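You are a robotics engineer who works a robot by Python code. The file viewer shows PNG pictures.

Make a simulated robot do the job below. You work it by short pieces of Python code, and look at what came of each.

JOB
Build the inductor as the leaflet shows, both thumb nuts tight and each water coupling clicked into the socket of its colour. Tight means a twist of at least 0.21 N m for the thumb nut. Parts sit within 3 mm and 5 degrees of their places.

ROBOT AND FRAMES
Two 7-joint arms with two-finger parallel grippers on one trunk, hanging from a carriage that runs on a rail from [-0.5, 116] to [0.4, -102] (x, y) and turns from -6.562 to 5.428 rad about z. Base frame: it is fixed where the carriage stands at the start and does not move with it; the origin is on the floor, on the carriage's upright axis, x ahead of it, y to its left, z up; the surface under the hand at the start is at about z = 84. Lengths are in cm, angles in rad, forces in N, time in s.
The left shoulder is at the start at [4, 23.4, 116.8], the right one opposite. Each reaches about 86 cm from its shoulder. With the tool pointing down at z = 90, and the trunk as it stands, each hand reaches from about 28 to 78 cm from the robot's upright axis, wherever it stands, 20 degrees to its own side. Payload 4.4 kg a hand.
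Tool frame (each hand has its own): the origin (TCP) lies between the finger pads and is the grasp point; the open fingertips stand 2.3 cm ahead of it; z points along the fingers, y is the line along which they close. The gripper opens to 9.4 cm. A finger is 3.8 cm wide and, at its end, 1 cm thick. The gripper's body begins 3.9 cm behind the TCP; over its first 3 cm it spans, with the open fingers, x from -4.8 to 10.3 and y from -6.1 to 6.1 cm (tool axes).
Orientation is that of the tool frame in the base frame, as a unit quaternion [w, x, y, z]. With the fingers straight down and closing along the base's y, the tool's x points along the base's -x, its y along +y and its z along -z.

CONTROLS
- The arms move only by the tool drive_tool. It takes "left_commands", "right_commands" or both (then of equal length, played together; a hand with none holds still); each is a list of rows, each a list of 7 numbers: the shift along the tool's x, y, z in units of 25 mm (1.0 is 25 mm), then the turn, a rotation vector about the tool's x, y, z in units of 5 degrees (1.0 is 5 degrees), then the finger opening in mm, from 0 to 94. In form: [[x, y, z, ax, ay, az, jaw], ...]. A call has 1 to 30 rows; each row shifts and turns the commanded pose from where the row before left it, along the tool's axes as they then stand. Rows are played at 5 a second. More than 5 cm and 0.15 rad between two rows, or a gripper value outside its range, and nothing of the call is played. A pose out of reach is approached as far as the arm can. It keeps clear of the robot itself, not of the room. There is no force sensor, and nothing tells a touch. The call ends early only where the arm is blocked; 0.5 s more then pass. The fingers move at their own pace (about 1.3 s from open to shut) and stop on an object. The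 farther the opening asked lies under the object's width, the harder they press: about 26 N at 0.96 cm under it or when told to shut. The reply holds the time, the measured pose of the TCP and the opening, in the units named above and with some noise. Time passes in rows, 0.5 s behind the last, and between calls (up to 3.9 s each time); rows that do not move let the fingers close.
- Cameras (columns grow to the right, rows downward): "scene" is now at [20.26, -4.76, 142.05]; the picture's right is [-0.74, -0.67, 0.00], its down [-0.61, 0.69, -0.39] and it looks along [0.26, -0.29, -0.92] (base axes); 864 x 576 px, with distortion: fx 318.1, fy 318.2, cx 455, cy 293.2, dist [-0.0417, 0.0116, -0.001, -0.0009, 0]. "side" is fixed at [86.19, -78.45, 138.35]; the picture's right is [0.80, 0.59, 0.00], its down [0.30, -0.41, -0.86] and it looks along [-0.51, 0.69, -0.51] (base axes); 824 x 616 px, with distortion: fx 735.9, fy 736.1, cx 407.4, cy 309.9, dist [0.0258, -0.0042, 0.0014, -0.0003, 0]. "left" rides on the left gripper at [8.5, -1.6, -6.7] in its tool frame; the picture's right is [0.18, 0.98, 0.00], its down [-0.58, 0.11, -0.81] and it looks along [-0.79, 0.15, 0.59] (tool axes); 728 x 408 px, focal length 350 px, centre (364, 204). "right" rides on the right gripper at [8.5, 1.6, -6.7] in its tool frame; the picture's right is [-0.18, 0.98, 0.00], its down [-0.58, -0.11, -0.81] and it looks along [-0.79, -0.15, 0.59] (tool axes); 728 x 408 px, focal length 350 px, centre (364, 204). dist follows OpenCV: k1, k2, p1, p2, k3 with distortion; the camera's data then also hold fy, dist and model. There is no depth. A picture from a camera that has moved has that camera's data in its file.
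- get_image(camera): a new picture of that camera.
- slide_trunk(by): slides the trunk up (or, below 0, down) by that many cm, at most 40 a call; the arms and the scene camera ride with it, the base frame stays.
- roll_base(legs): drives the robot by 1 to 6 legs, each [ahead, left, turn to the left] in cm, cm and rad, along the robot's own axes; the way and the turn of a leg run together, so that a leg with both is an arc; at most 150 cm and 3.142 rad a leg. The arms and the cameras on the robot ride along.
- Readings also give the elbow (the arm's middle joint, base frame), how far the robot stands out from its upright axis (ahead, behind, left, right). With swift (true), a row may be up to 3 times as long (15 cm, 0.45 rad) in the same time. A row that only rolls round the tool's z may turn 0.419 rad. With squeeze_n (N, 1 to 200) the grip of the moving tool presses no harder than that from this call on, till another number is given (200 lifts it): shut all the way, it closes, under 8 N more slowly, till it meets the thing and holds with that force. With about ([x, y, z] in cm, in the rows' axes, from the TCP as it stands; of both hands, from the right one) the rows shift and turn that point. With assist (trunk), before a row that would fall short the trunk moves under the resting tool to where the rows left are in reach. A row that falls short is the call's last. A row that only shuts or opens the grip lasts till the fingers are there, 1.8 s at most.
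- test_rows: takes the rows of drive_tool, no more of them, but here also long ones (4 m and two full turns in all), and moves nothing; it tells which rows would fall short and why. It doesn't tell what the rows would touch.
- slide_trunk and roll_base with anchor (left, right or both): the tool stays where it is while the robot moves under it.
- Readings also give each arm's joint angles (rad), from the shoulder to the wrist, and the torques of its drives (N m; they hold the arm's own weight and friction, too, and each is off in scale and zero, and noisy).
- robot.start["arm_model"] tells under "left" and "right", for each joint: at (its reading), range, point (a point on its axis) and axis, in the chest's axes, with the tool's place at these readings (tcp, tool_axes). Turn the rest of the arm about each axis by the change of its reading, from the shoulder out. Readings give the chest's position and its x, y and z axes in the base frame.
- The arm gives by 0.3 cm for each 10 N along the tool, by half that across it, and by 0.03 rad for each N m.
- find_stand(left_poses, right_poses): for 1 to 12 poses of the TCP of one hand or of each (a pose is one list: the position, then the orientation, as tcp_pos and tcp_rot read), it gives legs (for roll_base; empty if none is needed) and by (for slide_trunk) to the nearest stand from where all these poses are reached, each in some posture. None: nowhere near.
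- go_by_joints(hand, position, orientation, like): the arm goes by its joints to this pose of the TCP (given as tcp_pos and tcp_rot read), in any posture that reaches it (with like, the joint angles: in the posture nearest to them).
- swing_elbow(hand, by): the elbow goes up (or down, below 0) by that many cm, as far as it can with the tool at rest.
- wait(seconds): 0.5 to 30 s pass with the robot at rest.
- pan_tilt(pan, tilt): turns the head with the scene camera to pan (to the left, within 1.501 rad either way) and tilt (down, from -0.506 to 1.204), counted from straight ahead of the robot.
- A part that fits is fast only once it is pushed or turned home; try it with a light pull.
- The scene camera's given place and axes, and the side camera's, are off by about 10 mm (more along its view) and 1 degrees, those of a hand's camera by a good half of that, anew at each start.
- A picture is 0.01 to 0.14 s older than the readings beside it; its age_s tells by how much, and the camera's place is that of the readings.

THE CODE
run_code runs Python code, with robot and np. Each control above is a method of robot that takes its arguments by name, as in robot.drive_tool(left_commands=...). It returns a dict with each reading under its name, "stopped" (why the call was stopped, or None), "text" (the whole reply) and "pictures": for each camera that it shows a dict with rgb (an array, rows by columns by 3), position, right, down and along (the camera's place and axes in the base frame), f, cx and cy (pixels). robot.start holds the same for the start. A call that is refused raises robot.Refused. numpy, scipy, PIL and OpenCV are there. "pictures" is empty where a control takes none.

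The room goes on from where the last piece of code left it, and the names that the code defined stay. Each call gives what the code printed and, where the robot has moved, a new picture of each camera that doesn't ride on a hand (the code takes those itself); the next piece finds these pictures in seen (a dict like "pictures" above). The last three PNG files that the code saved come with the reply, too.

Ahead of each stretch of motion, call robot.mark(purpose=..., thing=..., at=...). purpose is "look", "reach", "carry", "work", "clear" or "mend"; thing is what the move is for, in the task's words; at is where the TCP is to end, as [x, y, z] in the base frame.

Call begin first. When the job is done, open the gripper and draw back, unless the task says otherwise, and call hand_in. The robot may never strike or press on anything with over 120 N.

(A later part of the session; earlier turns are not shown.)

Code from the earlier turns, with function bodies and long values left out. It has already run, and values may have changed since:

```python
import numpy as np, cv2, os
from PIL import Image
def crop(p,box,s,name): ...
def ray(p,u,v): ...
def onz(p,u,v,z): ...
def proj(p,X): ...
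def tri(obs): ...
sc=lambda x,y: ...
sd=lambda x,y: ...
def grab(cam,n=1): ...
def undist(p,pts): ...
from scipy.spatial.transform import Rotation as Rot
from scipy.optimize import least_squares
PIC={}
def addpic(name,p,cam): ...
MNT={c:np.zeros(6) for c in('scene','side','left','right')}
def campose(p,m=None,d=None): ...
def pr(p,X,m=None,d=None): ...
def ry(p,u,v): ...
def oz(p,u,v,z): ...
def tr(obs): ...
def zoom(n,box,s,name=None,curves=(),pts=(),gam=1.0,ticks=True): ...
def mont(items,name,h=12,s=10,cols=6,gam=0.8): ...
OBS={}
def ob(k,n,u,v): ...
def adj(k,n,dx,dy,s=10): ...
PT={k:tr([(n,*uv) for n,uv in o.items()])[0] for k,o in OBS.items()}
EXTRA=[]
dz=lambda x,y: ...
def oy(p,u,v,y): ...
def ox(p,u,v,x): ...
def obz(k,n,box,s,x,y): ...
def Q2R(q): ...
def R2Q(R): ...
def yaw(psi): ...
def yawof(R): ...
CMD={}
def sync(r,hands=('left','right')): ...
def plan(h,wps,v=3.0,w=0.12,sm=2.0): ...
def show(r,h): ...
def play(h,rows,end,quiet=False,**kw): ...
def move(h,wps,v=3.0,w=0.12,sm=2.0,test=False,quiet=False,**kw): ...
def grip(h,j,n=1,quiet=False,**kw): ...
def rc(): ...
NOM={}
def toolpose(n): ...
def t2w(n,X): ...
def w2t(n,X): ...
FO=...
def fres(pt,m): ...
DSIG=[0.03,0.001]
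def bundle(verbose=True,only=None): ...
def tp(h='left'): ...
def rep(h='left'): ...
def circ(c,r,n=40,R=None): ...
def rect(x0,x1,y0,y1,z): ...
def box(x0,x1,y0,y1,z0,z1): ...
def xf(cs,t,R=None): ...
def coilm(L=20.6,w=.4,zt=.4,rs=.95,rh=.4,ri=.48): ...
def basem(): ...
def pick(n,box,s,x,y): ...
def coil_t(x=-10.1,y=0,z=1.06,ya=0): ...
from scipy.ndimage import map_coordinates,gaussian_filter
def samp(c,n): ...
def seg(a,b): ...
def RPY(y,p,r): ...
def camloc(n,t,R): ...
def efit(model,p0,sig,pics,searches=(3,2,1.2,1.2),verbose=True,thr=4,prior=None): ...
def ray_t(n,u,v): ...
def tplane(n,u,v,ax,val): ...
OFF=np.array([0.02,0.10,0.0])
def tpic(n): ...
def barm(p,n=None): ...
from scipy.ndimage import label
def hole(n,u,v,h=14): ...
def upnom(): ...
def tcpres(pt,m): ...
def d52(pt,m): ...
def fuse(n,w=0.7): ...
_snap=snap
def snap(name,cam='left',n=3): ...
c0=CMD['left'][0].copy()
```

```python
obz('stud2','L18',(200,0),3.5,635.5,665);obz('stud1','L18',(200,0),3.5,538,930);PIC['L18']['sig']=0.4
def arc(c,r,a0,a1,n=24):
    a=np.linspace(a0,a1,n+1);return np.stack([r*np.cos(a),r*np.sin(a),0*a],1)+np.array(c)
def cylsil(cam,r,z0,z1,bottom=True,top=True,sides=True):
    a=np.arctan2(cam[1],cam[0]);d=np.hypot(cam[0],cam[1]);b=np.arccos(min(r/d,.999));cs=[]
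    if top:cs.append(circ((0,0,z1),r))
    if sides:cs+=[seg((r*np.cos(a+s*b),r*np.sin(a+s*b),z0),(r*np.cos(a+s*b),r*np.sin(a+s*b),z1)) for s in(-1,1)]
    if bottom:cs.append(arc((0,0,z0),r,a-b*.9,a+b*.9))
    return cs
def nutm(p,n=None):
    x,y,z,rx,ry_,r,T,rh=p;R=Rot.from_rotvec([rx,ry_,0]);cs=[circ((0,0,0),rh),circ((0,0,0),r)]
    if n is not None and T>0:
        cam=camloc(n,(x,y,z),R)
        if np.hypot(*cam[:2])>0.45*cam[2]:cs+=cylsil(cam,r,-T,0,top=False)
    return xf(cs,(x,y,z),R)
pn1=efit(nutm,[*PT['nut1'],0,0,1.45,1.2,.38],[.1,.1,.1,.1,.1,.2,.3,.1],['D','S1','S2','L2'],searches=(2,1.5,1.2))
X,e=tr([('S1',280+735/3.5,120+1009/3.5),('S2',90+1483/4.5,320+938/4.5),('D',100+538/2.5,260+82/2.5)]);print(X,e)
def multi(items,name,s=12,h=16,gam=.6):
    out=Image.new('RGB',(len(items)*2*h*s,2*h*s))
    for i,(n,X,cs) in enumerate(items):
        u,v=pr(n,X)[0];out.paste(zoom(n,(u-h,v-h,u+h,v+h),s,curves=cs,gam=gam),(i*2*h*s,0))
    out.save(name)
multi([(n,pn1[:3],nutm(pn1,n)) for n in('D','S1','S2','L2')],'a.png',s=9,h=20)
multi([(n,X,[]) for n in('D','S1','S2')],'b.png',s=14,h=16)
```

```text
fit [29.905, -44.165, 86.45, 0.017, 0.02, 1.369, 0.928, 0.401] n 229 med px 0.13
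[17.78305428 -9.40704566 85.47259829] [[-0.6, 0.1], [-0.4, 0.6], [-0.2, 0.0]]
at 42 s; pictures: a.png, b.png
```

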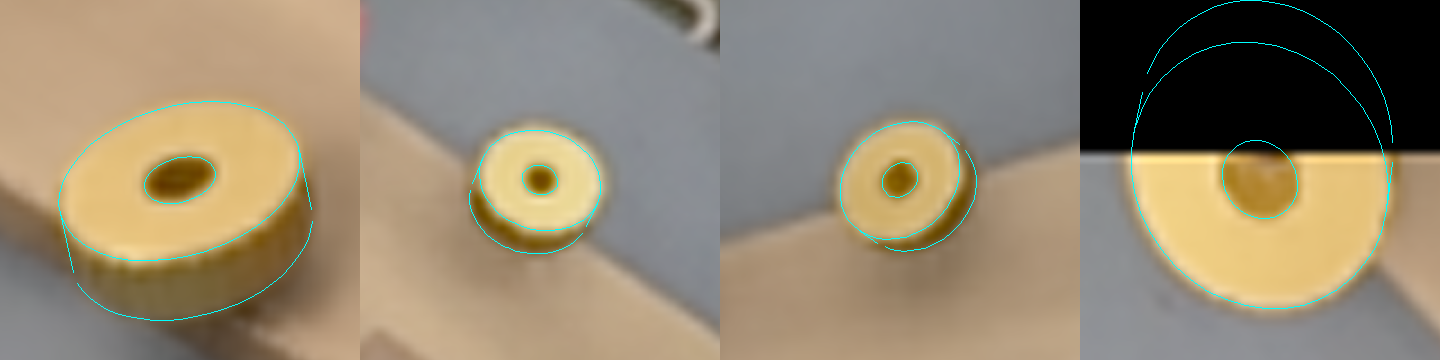

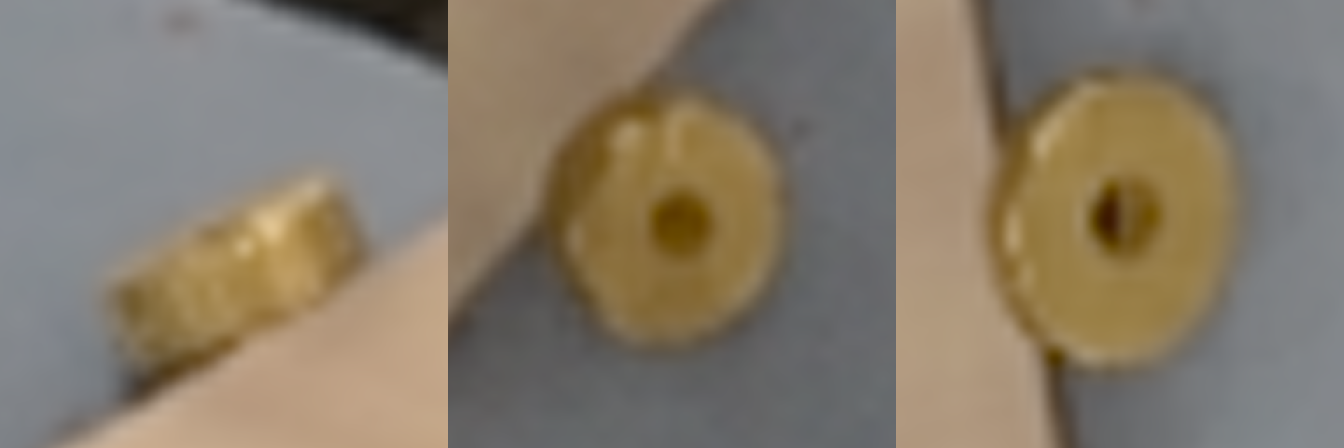

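```python
robot.mark(purpose="clear",thing="green clamp bar",at=[53.5,-9.7,96])
r=grip('left',42)
c0=CMD['left'][0].copy()
robot.mark(purpose="reach",thing="thumb nut",at=[29.9,-44.17,87.85])
Rn1=yaw(-1.15);tg=np.array([29.9,-44.17,90.3])-OFF
r=move('left',[(c0+[0,0,4.0],None,None,1.5),((48,-18,97),None,None),(tg+[1.5,2,5],Rn1,None),(tg+[0,0,1.5],None,None,2),(tg,None,None,1.2)])
snap('L19');snap('D19','side',6)
zoom('L19',(220,0,540,240),4.5,'a.png',gam=.7,curves=nutm(pn1,'L19'));zoom('D19',(470,310,570,410),10,'b.png',gam=.8)
```

```text
t=43.4 stop=None tcp=[53.46 -9.67 92.49] yaw=-1.5736 err=[-0.06  0.09 -0.06] rerr=[ 0.0014 -0.0014 -0.0048] gap=4.2 q=[1.192, 1.246, -1.553, 2.073, 1.297, -1.335, 0.194] tq=[11.77, 4.63, 6.85, 2.14, 0.08, -0.05, -0.06] elbow=[56.55, 21.72, 117.37] chest=[0.0, -0.04, 122.59]
t=48.2 stop=None tcp=[ 29.9  -44.09  90.26] yaw=-1.1477 err=[ 0.02  0.18 -0.04] rerr=[0.     0.     0.0023] gap=4.2 q=[1.246, 0.141, -1.553, 1.36, 1.264, -1.477, 0.988] tq=[21.26, -1.34, 7.65, 1.74, 0.03, -0.1, -0.13] elbow=[44.69, -15.21, 110.59] chest=[0.08, 0.02, 122.5]
at 48 s; pictures: scene, side, a.png, b.png
```

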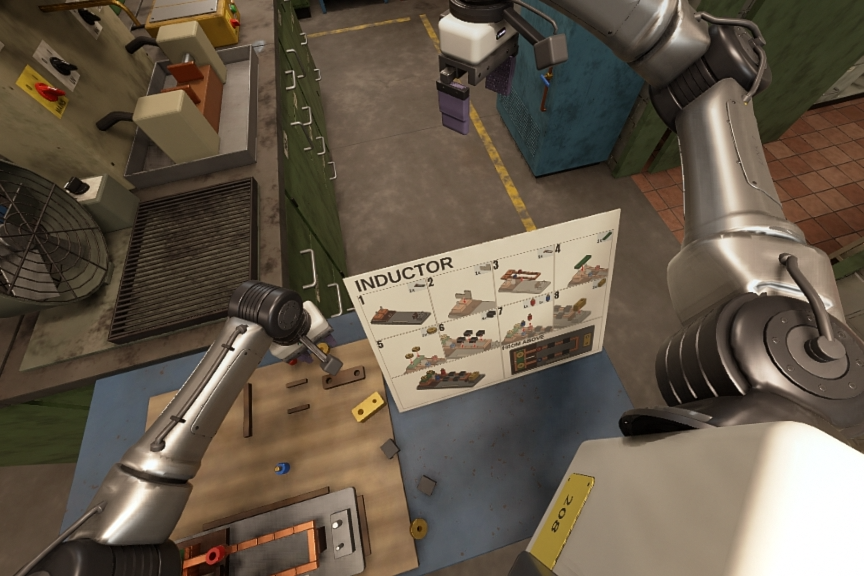

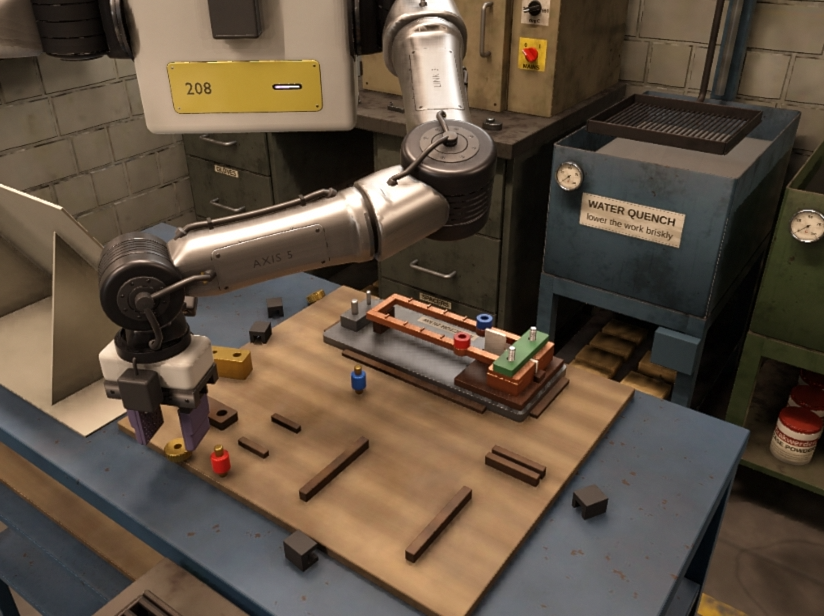

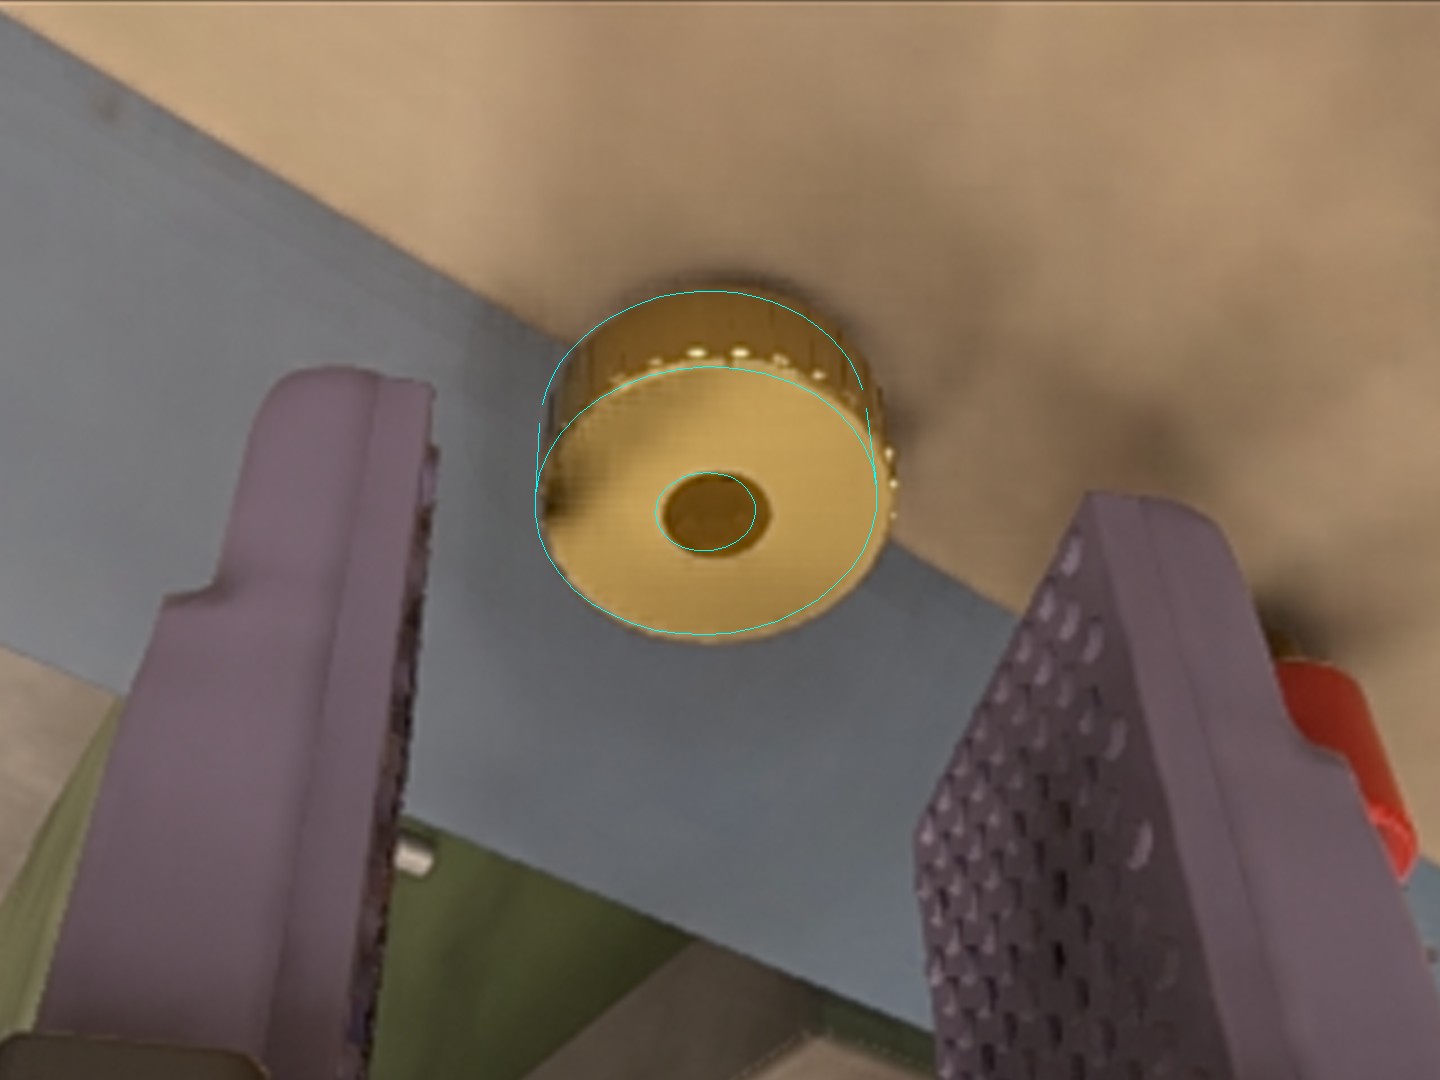

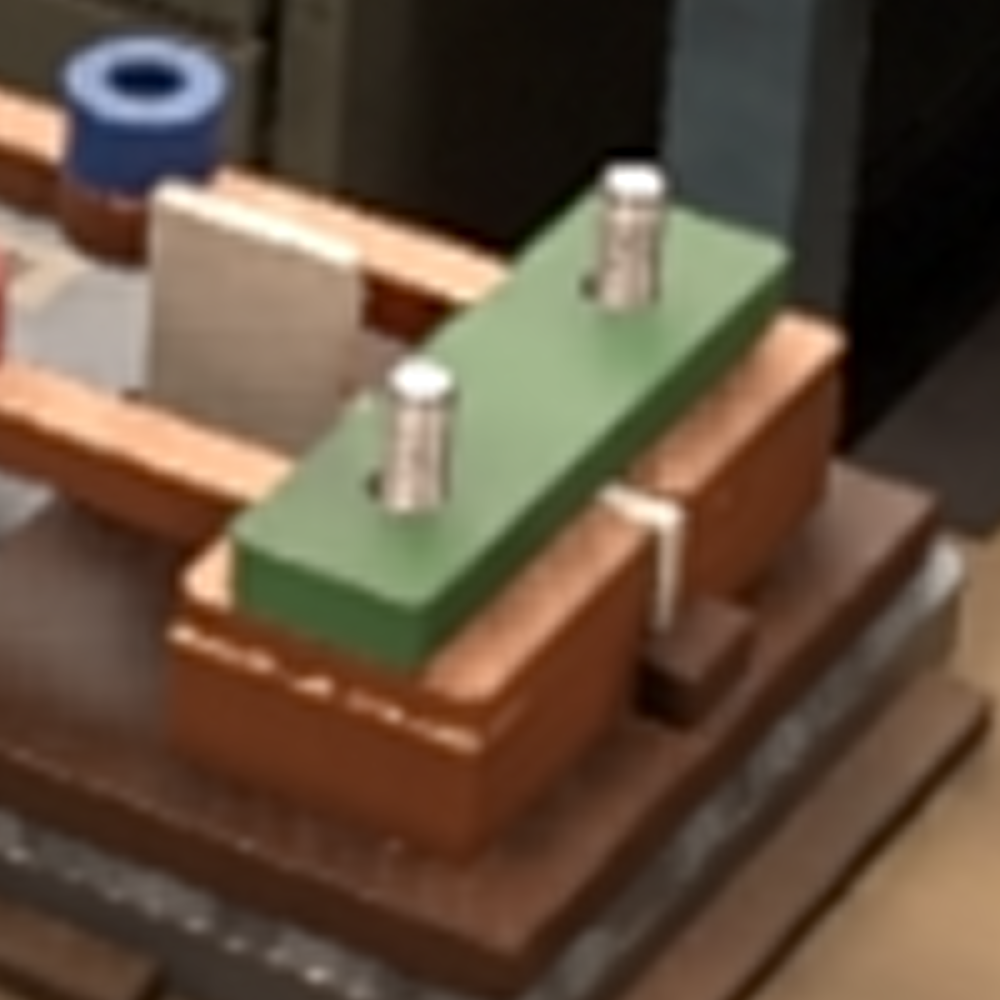

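```python
c,A=hole('L19',379.3,114.3,18);ob('nut1','L19',*c);PIC['L19']['sig']=0.4
bundle(only=['stud1','stud2','nut1','rs2','bs2','tabA','legend'])
SC=(PT['stud1']+PT['stud2'])/2;bm=basem()
pn1=efit(nutm,[*PT['nut1'],0,0,1.4,1.0,.42],[.1,.1,.1,.1,.1,.2,.3,.1],['D','S1','S2','L19'],searches=(3,1.5,1.2))
print(w2t('L19',pn1[:3]),toolpose('L19')[1],CMD['left'][0])
pbf=efit(barm,[53.46,-12.26,90.62,np.pi/2,0,0,9.2,2.6,.9,.45],[.03,.03,.2,.01,.02,.005,0,0,.1,0],['D19'],searches=(2,1.2))
zoom('D19',(480,320,570,400),9,'a.png',gam=.8,curves=barm(pbf,'D19'))
print('tab corner',oy('D19',470+358/10,310+262/10,-12.33),oy('D19',470+160/10,310+190/10,-12.33))
```

```text
stud1 [ 53.56 -14.88  92.2 ] [0.03 0.03 0.06] {'S1': 0.5, 'D': 0.1, 'S2': 0.4, 'L1': 0.2, 'R1': 0.0, 'L3': 0.4, 'L6': 0.2, 'L18': 0.4}
stud2 [53.54 -9.68 92.21] [0.03 0.03 0.06] {'S1': 0.2, 'D': 0.2, 'L1': 0.5, 'L3': 0.9, 'L18': 0.2}
nut1 [ 29.93 -44.16  86.49] [0.04 0.04 0.07] {'S1': 0.0, 'D': 0.1, 'S2': 0.1, 'L2': 0.1, 'L19': 0.1}
rs2 [ 46.9  -14.89  91.33] [0.04 0.04 0.06] {'D': 0.2, 'L17': 0.1, 'S17': 0.0}
bs2 [46.87 -9.69 91.33] [0.04 0.04 0.06] {'D': 0.0, 'L17': 0.0}
tabA [ 48.64 -12.33  91.72] [0.04 0.05 0.06] {'L17': 0.1, 'D': 0.1}
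legend [51.92 -9.21 90.11] [0.04 0.04 0.07] {'L17': 0.0, 'D': 0.0}
scene [ 0.5191  0.6231  0.0566 -0.0074 -0.0247  0.0039] [0.1317 0.1439 0.1109 0.0021 0.002  0.0016]
side [-0.4495 -0.2943  0.3828  0.0021  0.0019  0.0115] [0.1428 0.1757 0.1004 0.0022 0.0017 0.0015]
left [-0.4285 -0.2213  0.603  -0.0027 -0.0033 -0.0037] [0.015  0.0383 0.0389 0.0014 0.0012 0.001 ]
right [-0.2323  0.0491  0.4781  0.001   0.002  -0.0022] [0.207  0.2049 0.1606 0.0045 0.0046 0.0034]
{'fing': array([ 1.86661308,  2.29470018, -2.85064979,  0.10103118])}
cost 72.86170663974056 257
fit [29.932, -44.162, 86.48, 0.005, 0.003, 1.389, 1.0, 0.435] n 347 med px 0.17
[-0.04316791  0.08602467  3.8261823 ] [ 29.83294072 -44.15767306  90.30574981] [ 29.88 -44.27  90.3 ]
fit [53.49, -12.254, 90.661, 1.568, -0.005, 0.001, 9.2, 2.6, 0.959, 0.45] n 145 med px 0.13
tab corner [ 51.35070311 -12.33        91.65305051] [ 48.64053454 -12.33        91.68103069]
at 48 s; pictures: a.png
```

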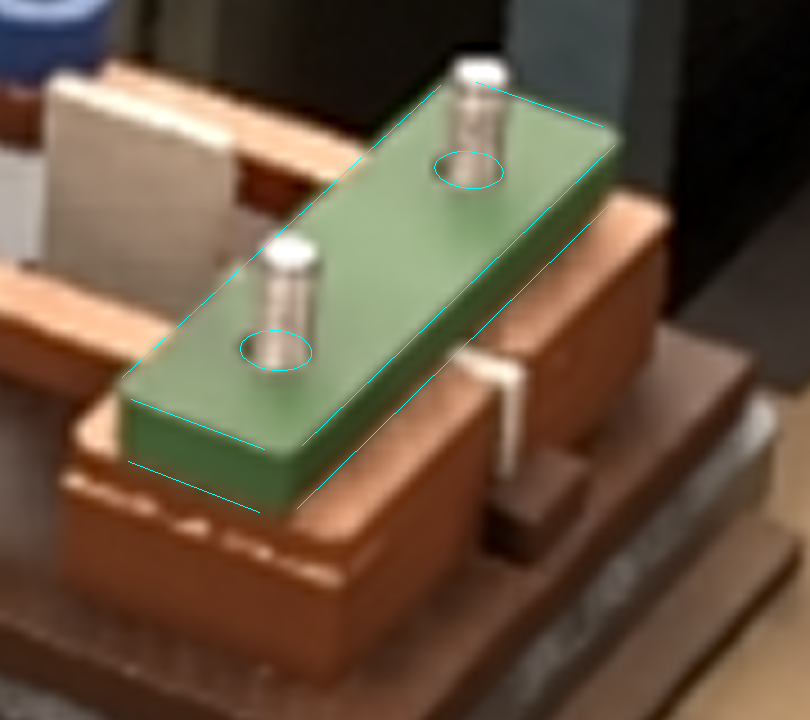

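```python
c0=CMD['left'][0].copy();Rc=CMD['left'][1]
rows,end=plan('left',[(c0+Rc.apply([-0.04,0.08,2.5]),None,None,1.0)],sm=1.5)
rows+=[[0,0,0,0,0,0,42],[0,0,0,0,0,0,0]];end[2]=0
r=play('left',rows,end)
snap('L20')
def nutt(p,n=None):
    x,y,z,rx,ry_,r,T,rh=p;R=Rot.from_rotvec([rx,ry_,0])*Rot.from_euler('x',np.pi)
    cs=[circ((0,0,0),rh),arc((0,0,0),r,-1.0,.6),arc((0,0,0),r,np.pi-1.0,np.pi+.5),arc((0,0,-T),r,-.9,.6)]
    return xf(cs,(x,y,z),R)
pnt=efit(nutt,[0,0,1.3,0,0,1.389,1.0,.435],[.2,.2,.2,.03,.03,0,0.02,0],[tpic('L20')],searches=(4,2,1.2))
zoom('L20t',(280,60,480,240),6,'a.png',curves=nutt(pnt),gam=.7)
```

```text
t=50.3 stop=None tcp=[ 29.99 -44.11  87.74] yaw=-1.1505 err=[ 0.02  0.16 -0.06] rerr=[ 0.      0.     -0.0005] gap=2.7 q=[1.216, 0.131, -1.583, 1.316, 1.246, -1.429, 0.967] tq=[21.62, -1.99, 7.85, 2.37, 0.04, -0.15, -0.02] elbow=[43.92, -15.28, 109.67] chest=[-0.0, -0.0, 122.54]
fit [0.081, -0.002, 1.255, -0.038, -0.008, 1.389, 0.973, 0.435] n 172 med px 0.22
at 50 s; pictures: scene, side, a.png
```

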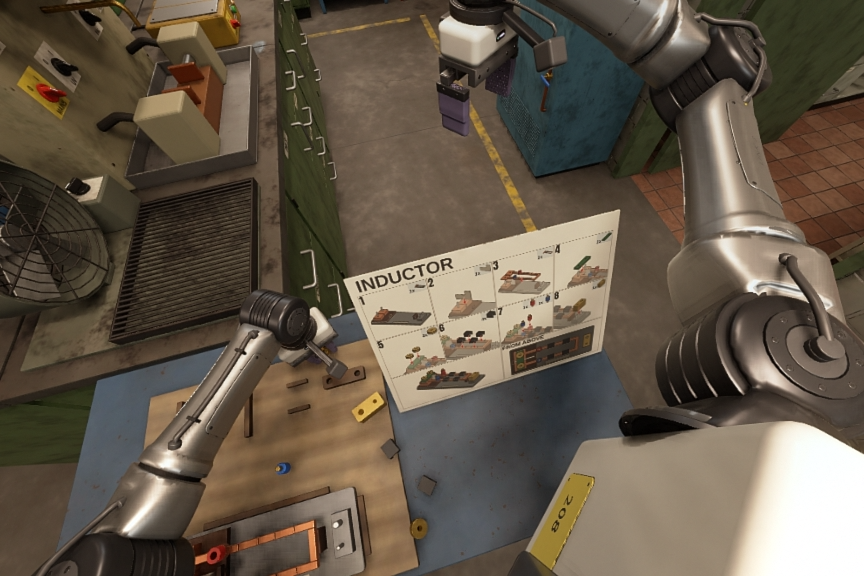

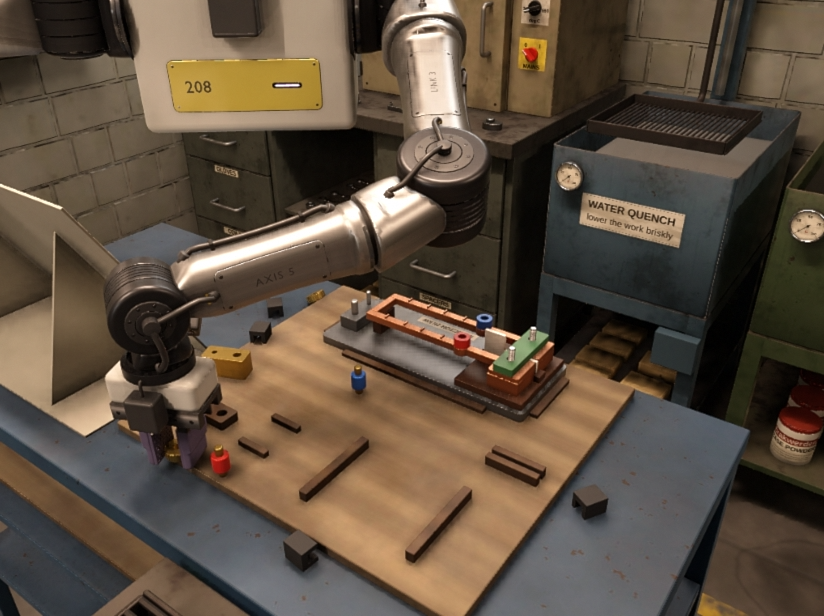

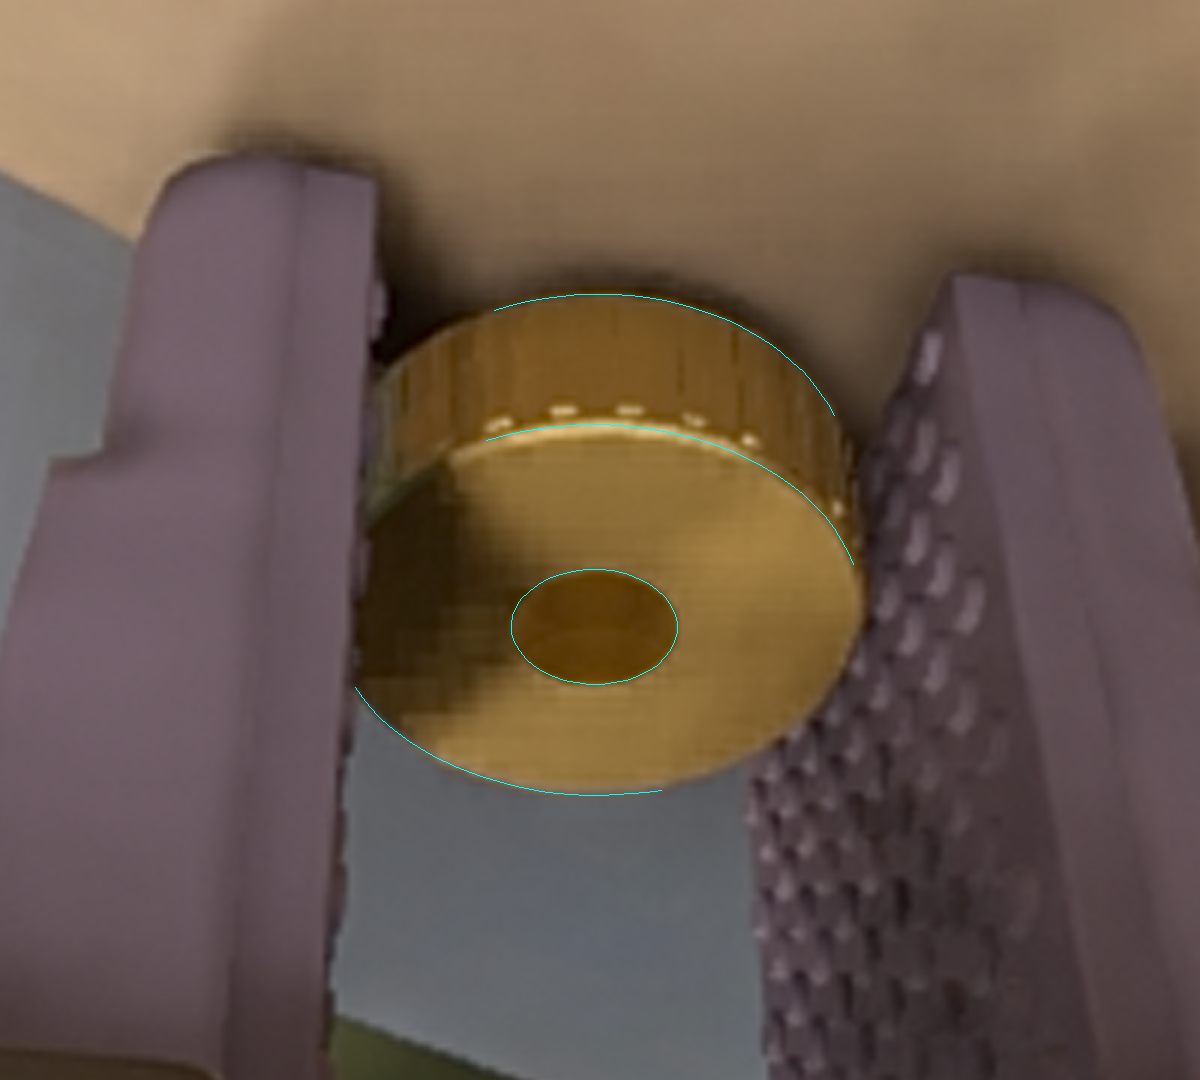

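```python
robot.mark(purpose="carry",thing="thumb nut",at=[53.56,-14.88,94.7])
c0=CMD['left'][0].copy();Rp=yaw(1.05)
tg=np.array([53.56,-14.88,95.6])-Rp.apply([0.06,0,0])-OFF
wps=[(c0+[0,0,4],None,None,1.6),((35,-37,96),yaw(-0.75),None),((52.5,-16.5,97.8),Rp,None),(tg+[0,0,1.0],None,None,2),(tg,None,None,1.0)]
r=move('left',wps,w=0.14)
snap('L21');snap('D21','side',6)
pnt=efit(nutt,[0.06,0,1.27,0,0,1.389,1.0,.435],[.2,.2,.2,.03,.03,0,0.02,0],[tpic('L21')],searches=(3,2,1.2))
def barw():return barm([53.49,-12.26,90.66,1.572,0,0,9.2,2.56,0,.45])
zoom('L21',(200,0,560,300),4,'a.png',curves=bm[-8:]+barw(),gam=.7);zoom('D21',(470,290,570,390),10,'b.png',gam=.8)
```

```text
t=55.2 stop=None tcp=[ 53.61 -14.95  95.44] yaw=1.0517 err=[ 0.04 -0.02 -0.16] rerr=[0.     0.     0.0017] gap=2.7 q=[1.091, 1.115, -1.293, 2.002, 1.318, -1.515, 2.82] tq=[15.14, 4.42, 8.75, 1.77, 0.0, 0.0, 0.05] elbow=[57.06, 17.56, 114.43] chest=[0.1, 0.1, 122.46]
fit [0.018, 0.022, 1.299, -0.001, 0.011, 1.389, 1.022, 0.435] n 165 med px 0.18
at 55 s; pictures: scene, side, a.png, b.png
```

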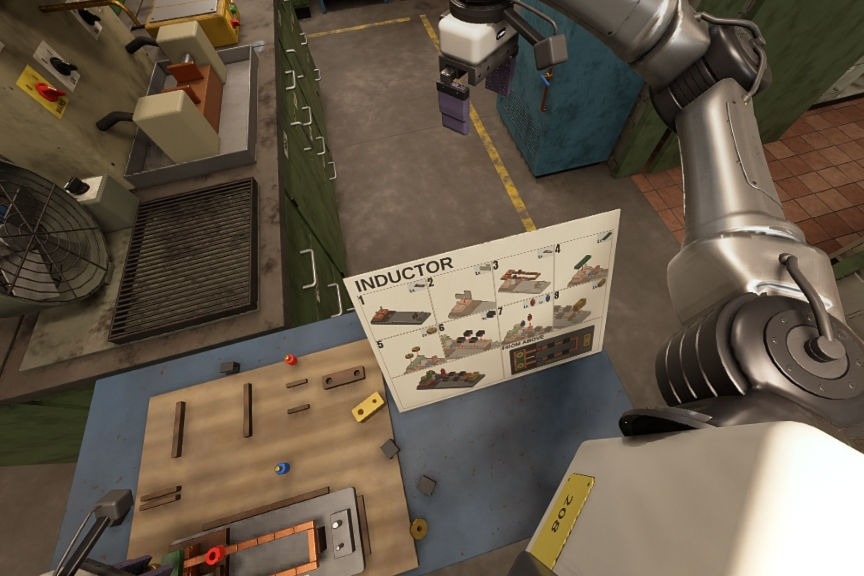

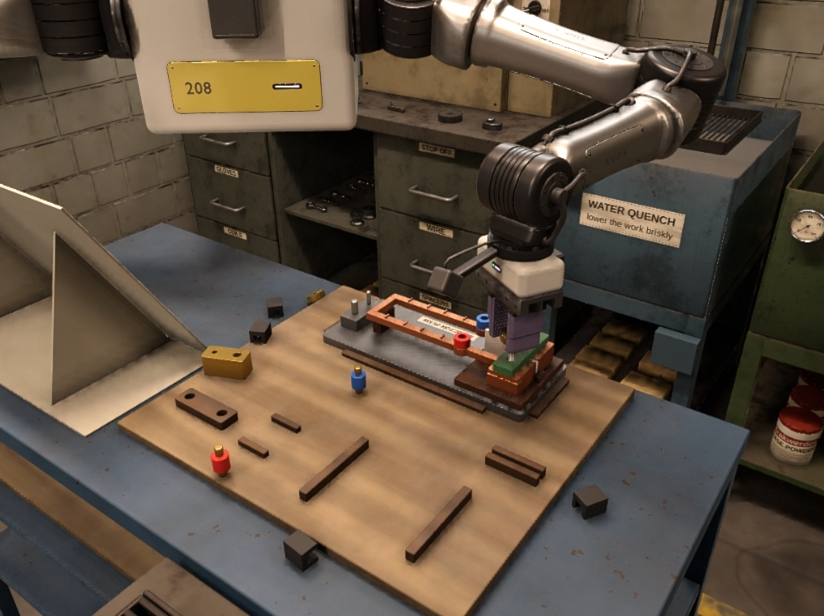

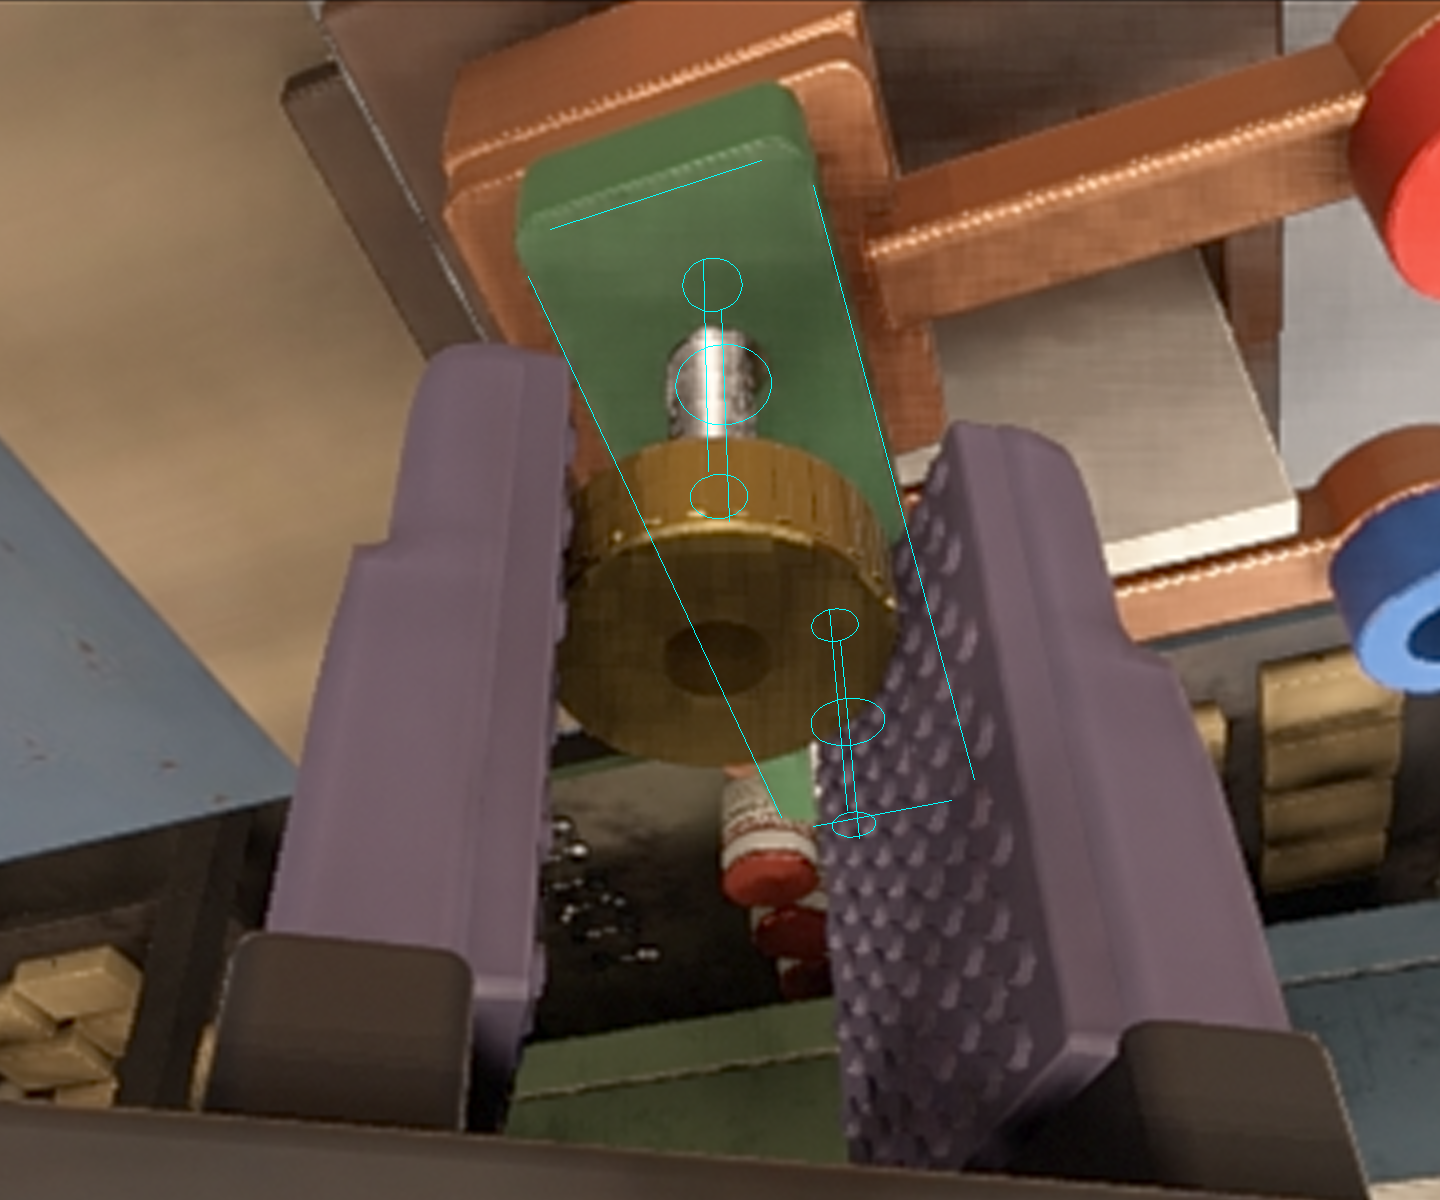

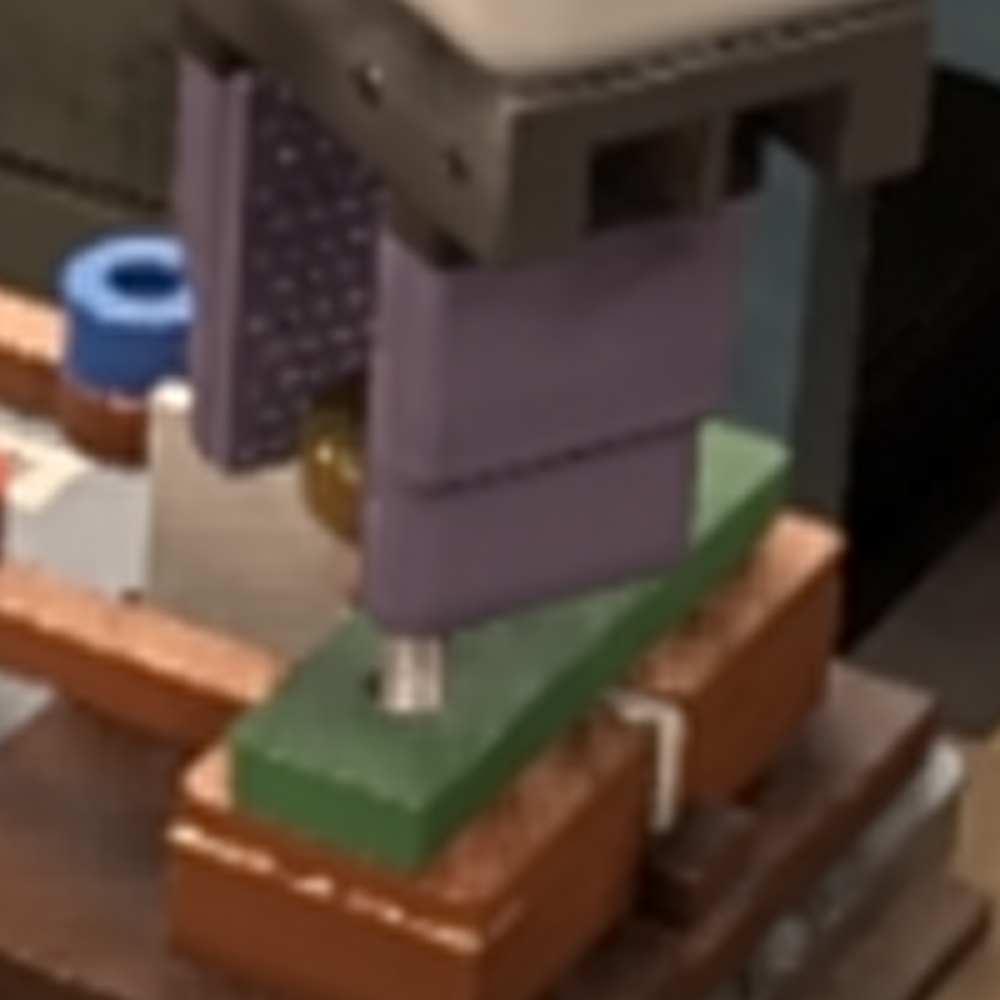

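```python
for k in('rs2','bs2'):
    u,v=pr('L21',PT[k])[0];c,A=hole('L21',u-2,v-3,24);print(k,u,v,c,A);ob(k,'L21',*c)
obz('tabA','L21',(200,0),4,1296,516);PIC['L21']['sig']=0.4
FO.append(('D','L21',1,1,1,2.7,470+232/10,290+473/10,.6))
bundle(only=['stud1','stud2','rs2','bs2','tabA'])
print(fres(PT,MNT)[-2:]);SC=(PT['stud1']+PT['stud2'])/2;bm=basem()
R,t=toolpose('L21');print(t,PIC['L21']['tcp'],t2w('L21',[0.04,0.01,2.5]),w2t('L21',PT['stud1']))
zoom('L21',(300,0,700,220),3.5,'a.png',curves=bm[-8:]+barw(),gam=.7,pts=[OBS[k]['L21'] for k in('rs2','bs2')])
zoom('D21',(470,290,570,390),9,'b.png',gam=.8,curves=[t2w('L21',c) for c in box(-1.87,1.87,1.43,2.4,0.6,2.3)+box(-1.87,1.87,-2.4,-1.43,0.6,2.3)+[circ((0.04,0,1.28),1.4),circ((0.04,0,2.28),1.4)]])
```

```text
rs2 582.0121673752798 52.03501342054062 [582.00879956  47.72669813] 779.4375
bs2 565.0210541824489 160.18343207252087 [564.8188163  157.44508769] 301.625
stud1 [ 53.56 -14.89  92.19] [0.03 0.03 0.05] {'S1': 0.5, 'D': 0.1, 'S2': 0.4, 'L1': 0.2, 'R1': 0.0, 'L3': 0.4, 'L6': 0.2, 'L18': 0.4}
stud2 [53.55 -9.69 92.19] [0.03 0.03 0.05] {'S1': 0.3, 'D': 0.2, 'L1': 0.5, 'L3': 0.9, 'L18': 0.2}
rs2 [ 46.91 -14.92  91.31] [0.03 0.04 0.06] {'D': 0.2, 'L17': 0.1, 'S17': 0.0, 'L21': 0.1}
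bs2 [46.88 -9.71 91.31] [0.03 0.04 0.06] {'D': 0.0, 'L17': 0.0, 'L21': 0.0}
tabA [ 48.65 -12.35  91.69] [0.03 0.04 0.06] {'L17': 0.1, 'D': 0.1, 'L21': 0.1}
scene [ 0.5099  0.6219  0.0844 -0.0074 -0.0247  0.0039] [0.1308 0.1435 0.1097 0.0021 0.002  0.0016]
side [-0.4662 -0.3249  0.3978  0.0014  0.002   0.0115] [0.1412 0.1709 0.0992 0.0021 0.0016 0.0015]
left [-0.4279 -0.2202  0.616  -0.0024 -0.0034 -0.0037] [0.0149 0.0381 0.0377 0.0014 0.0012 0.001 ]
right [-0.2344  0.0393  0.4997  0.0011  0.0019 -0.0023] [0.2069 0.2047 0.1601 0.0045 0.0046 0.0034]
{'fing': array([ 1.86284823,  2.29460466, -2.84564001,  0.097723  ])}
cost 75.97685461194669 271
[-0.90802586  0.70462764]
[ 53.64483916 -14.84477315  95.52434868] [ 53.61 -14.95  95.44] [ 53.61699482 -14.87380258  93.02433228] [0.0827583  0.0509961  3.33902348]
at 55 s; pictures: a.png, b.png
```

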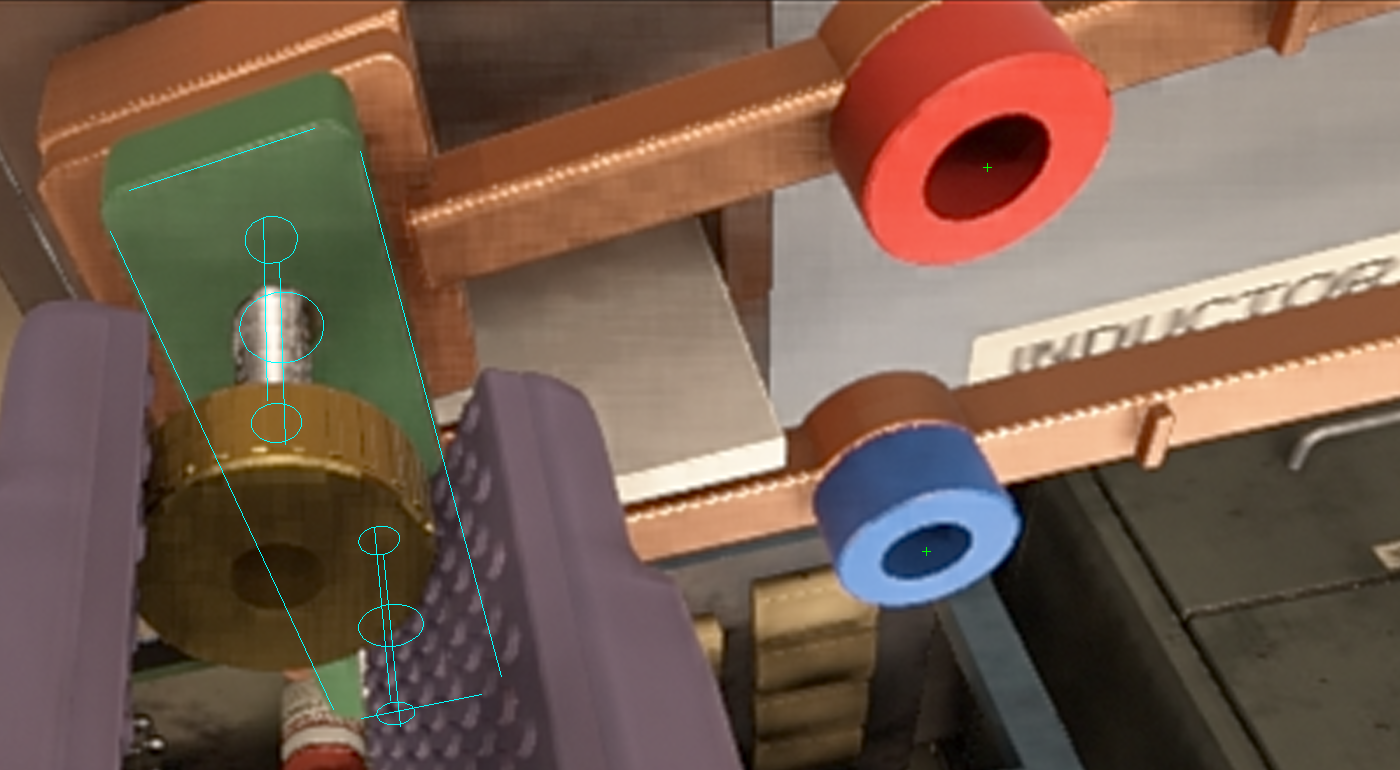

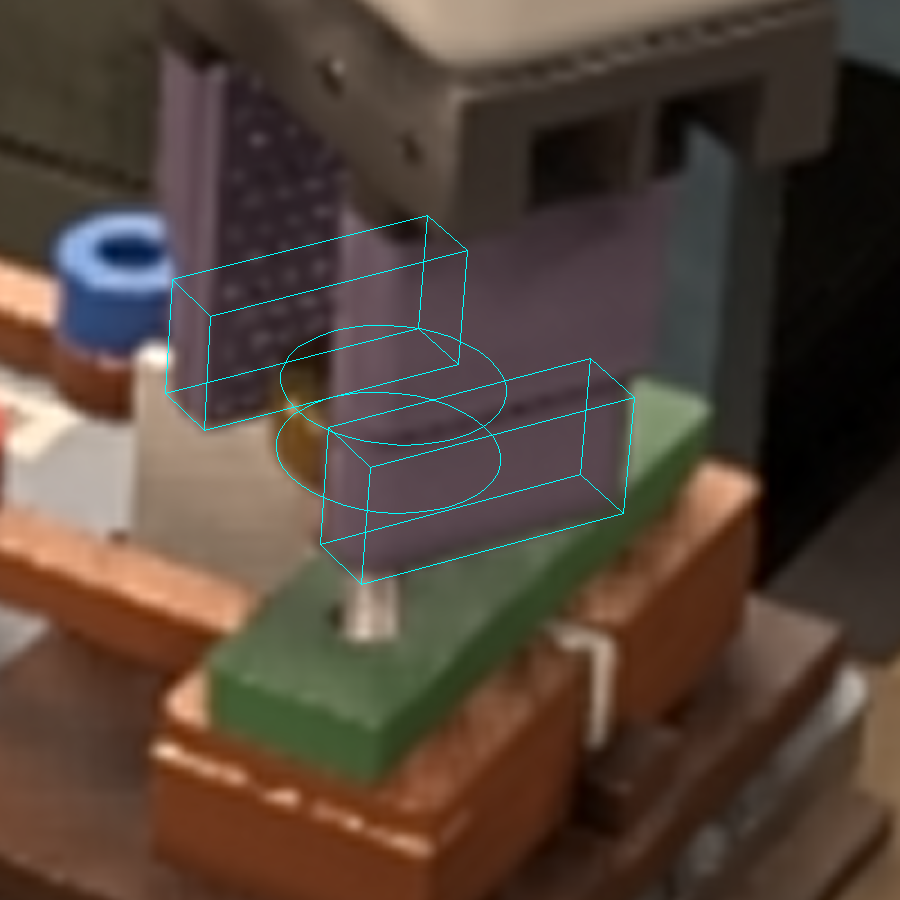

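```python
c0=CMD['left'][0].copy();Rc=CMD['left'][1]
r=move('left',[(c0+Rc.apply([0.02,0.04,0.6]),None,None,0.5),(c0+Rc.apply([0.02,0.04,1.25]),None,None,0.3)],sm=1)
snap('L22')
pnt=efit(nutt,[0.04,0,1.28,0,0,1.389,1.0,.435],[.2,.2,.2,.03,.03,0,0.02,0],[tpic('L22')],searches=(3,2,1.2))
def locate(n,keys=('rs2','bs2'),verbose=True,h=24):
    """refine the picture's pose from socket centres"""
    p=PIC[n];o={}
    for k in keys:
        u,v=pr(n,PT[k])[0]
        if 15<u<713 and 12<v<270:
            c,A=hole(n,u,v,h)
            if np.linalg.norm(c-[u,v])<7 and 80<A<1500:o[k]=c
    d0=p['d'].copy()
    if o:
        f=lambda d:np.r_[(d[:3]-d0[:3])/0.07,(d[3:]-d0[3:])/0.0012,np.concatenate([(pr(p,PT[k],None,d)[0]-c)/0.4 for k,c in o.items()])]
        p['d']=least_squares(f,d0).x
    t=toolpose(n)[1]
    if verbose:print(n,'used',list(o),'tool',t.round(2),'cmd',CMD['left'][0].round(2),'diff',(t-CMD['left'][0]).round(2))
    return t
locate('L22')
zoom('L22',(260,0,660,260),3.5,'a.png',gam=.7)
```

```text
t=56.4 stop=None tcp=[ 53.62 -14.78  94.29] yaw=1.0517 err=[ 0.09  0.15 -0.06] rerr=[0.     0.     0.0017] gap=2.7 q=[1.072, 1.11, -1.302, 1.993, 1.299, -1.494, 2.82] tq=[14.11, 4.44, 8.15, 2.15, -0.07, 0.02, -0.02] elbow=[56.88, 17.46, 113.96] chest=[0.09, 0.1, 122.46]
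fit [0.068, 0.013, 1.251, -0.003, 0.021, 1.389, 1.0, 0.435] n 150 med px 0.17
L22 used ['rs2', 'bs2'] tool [ 53.58 -14.8   94.32] cmd [ 53.53 -14.93  94.35] diff [ 0.06  0.13 -0.03]
at 56 s; pictures: scene, side, a.png
```

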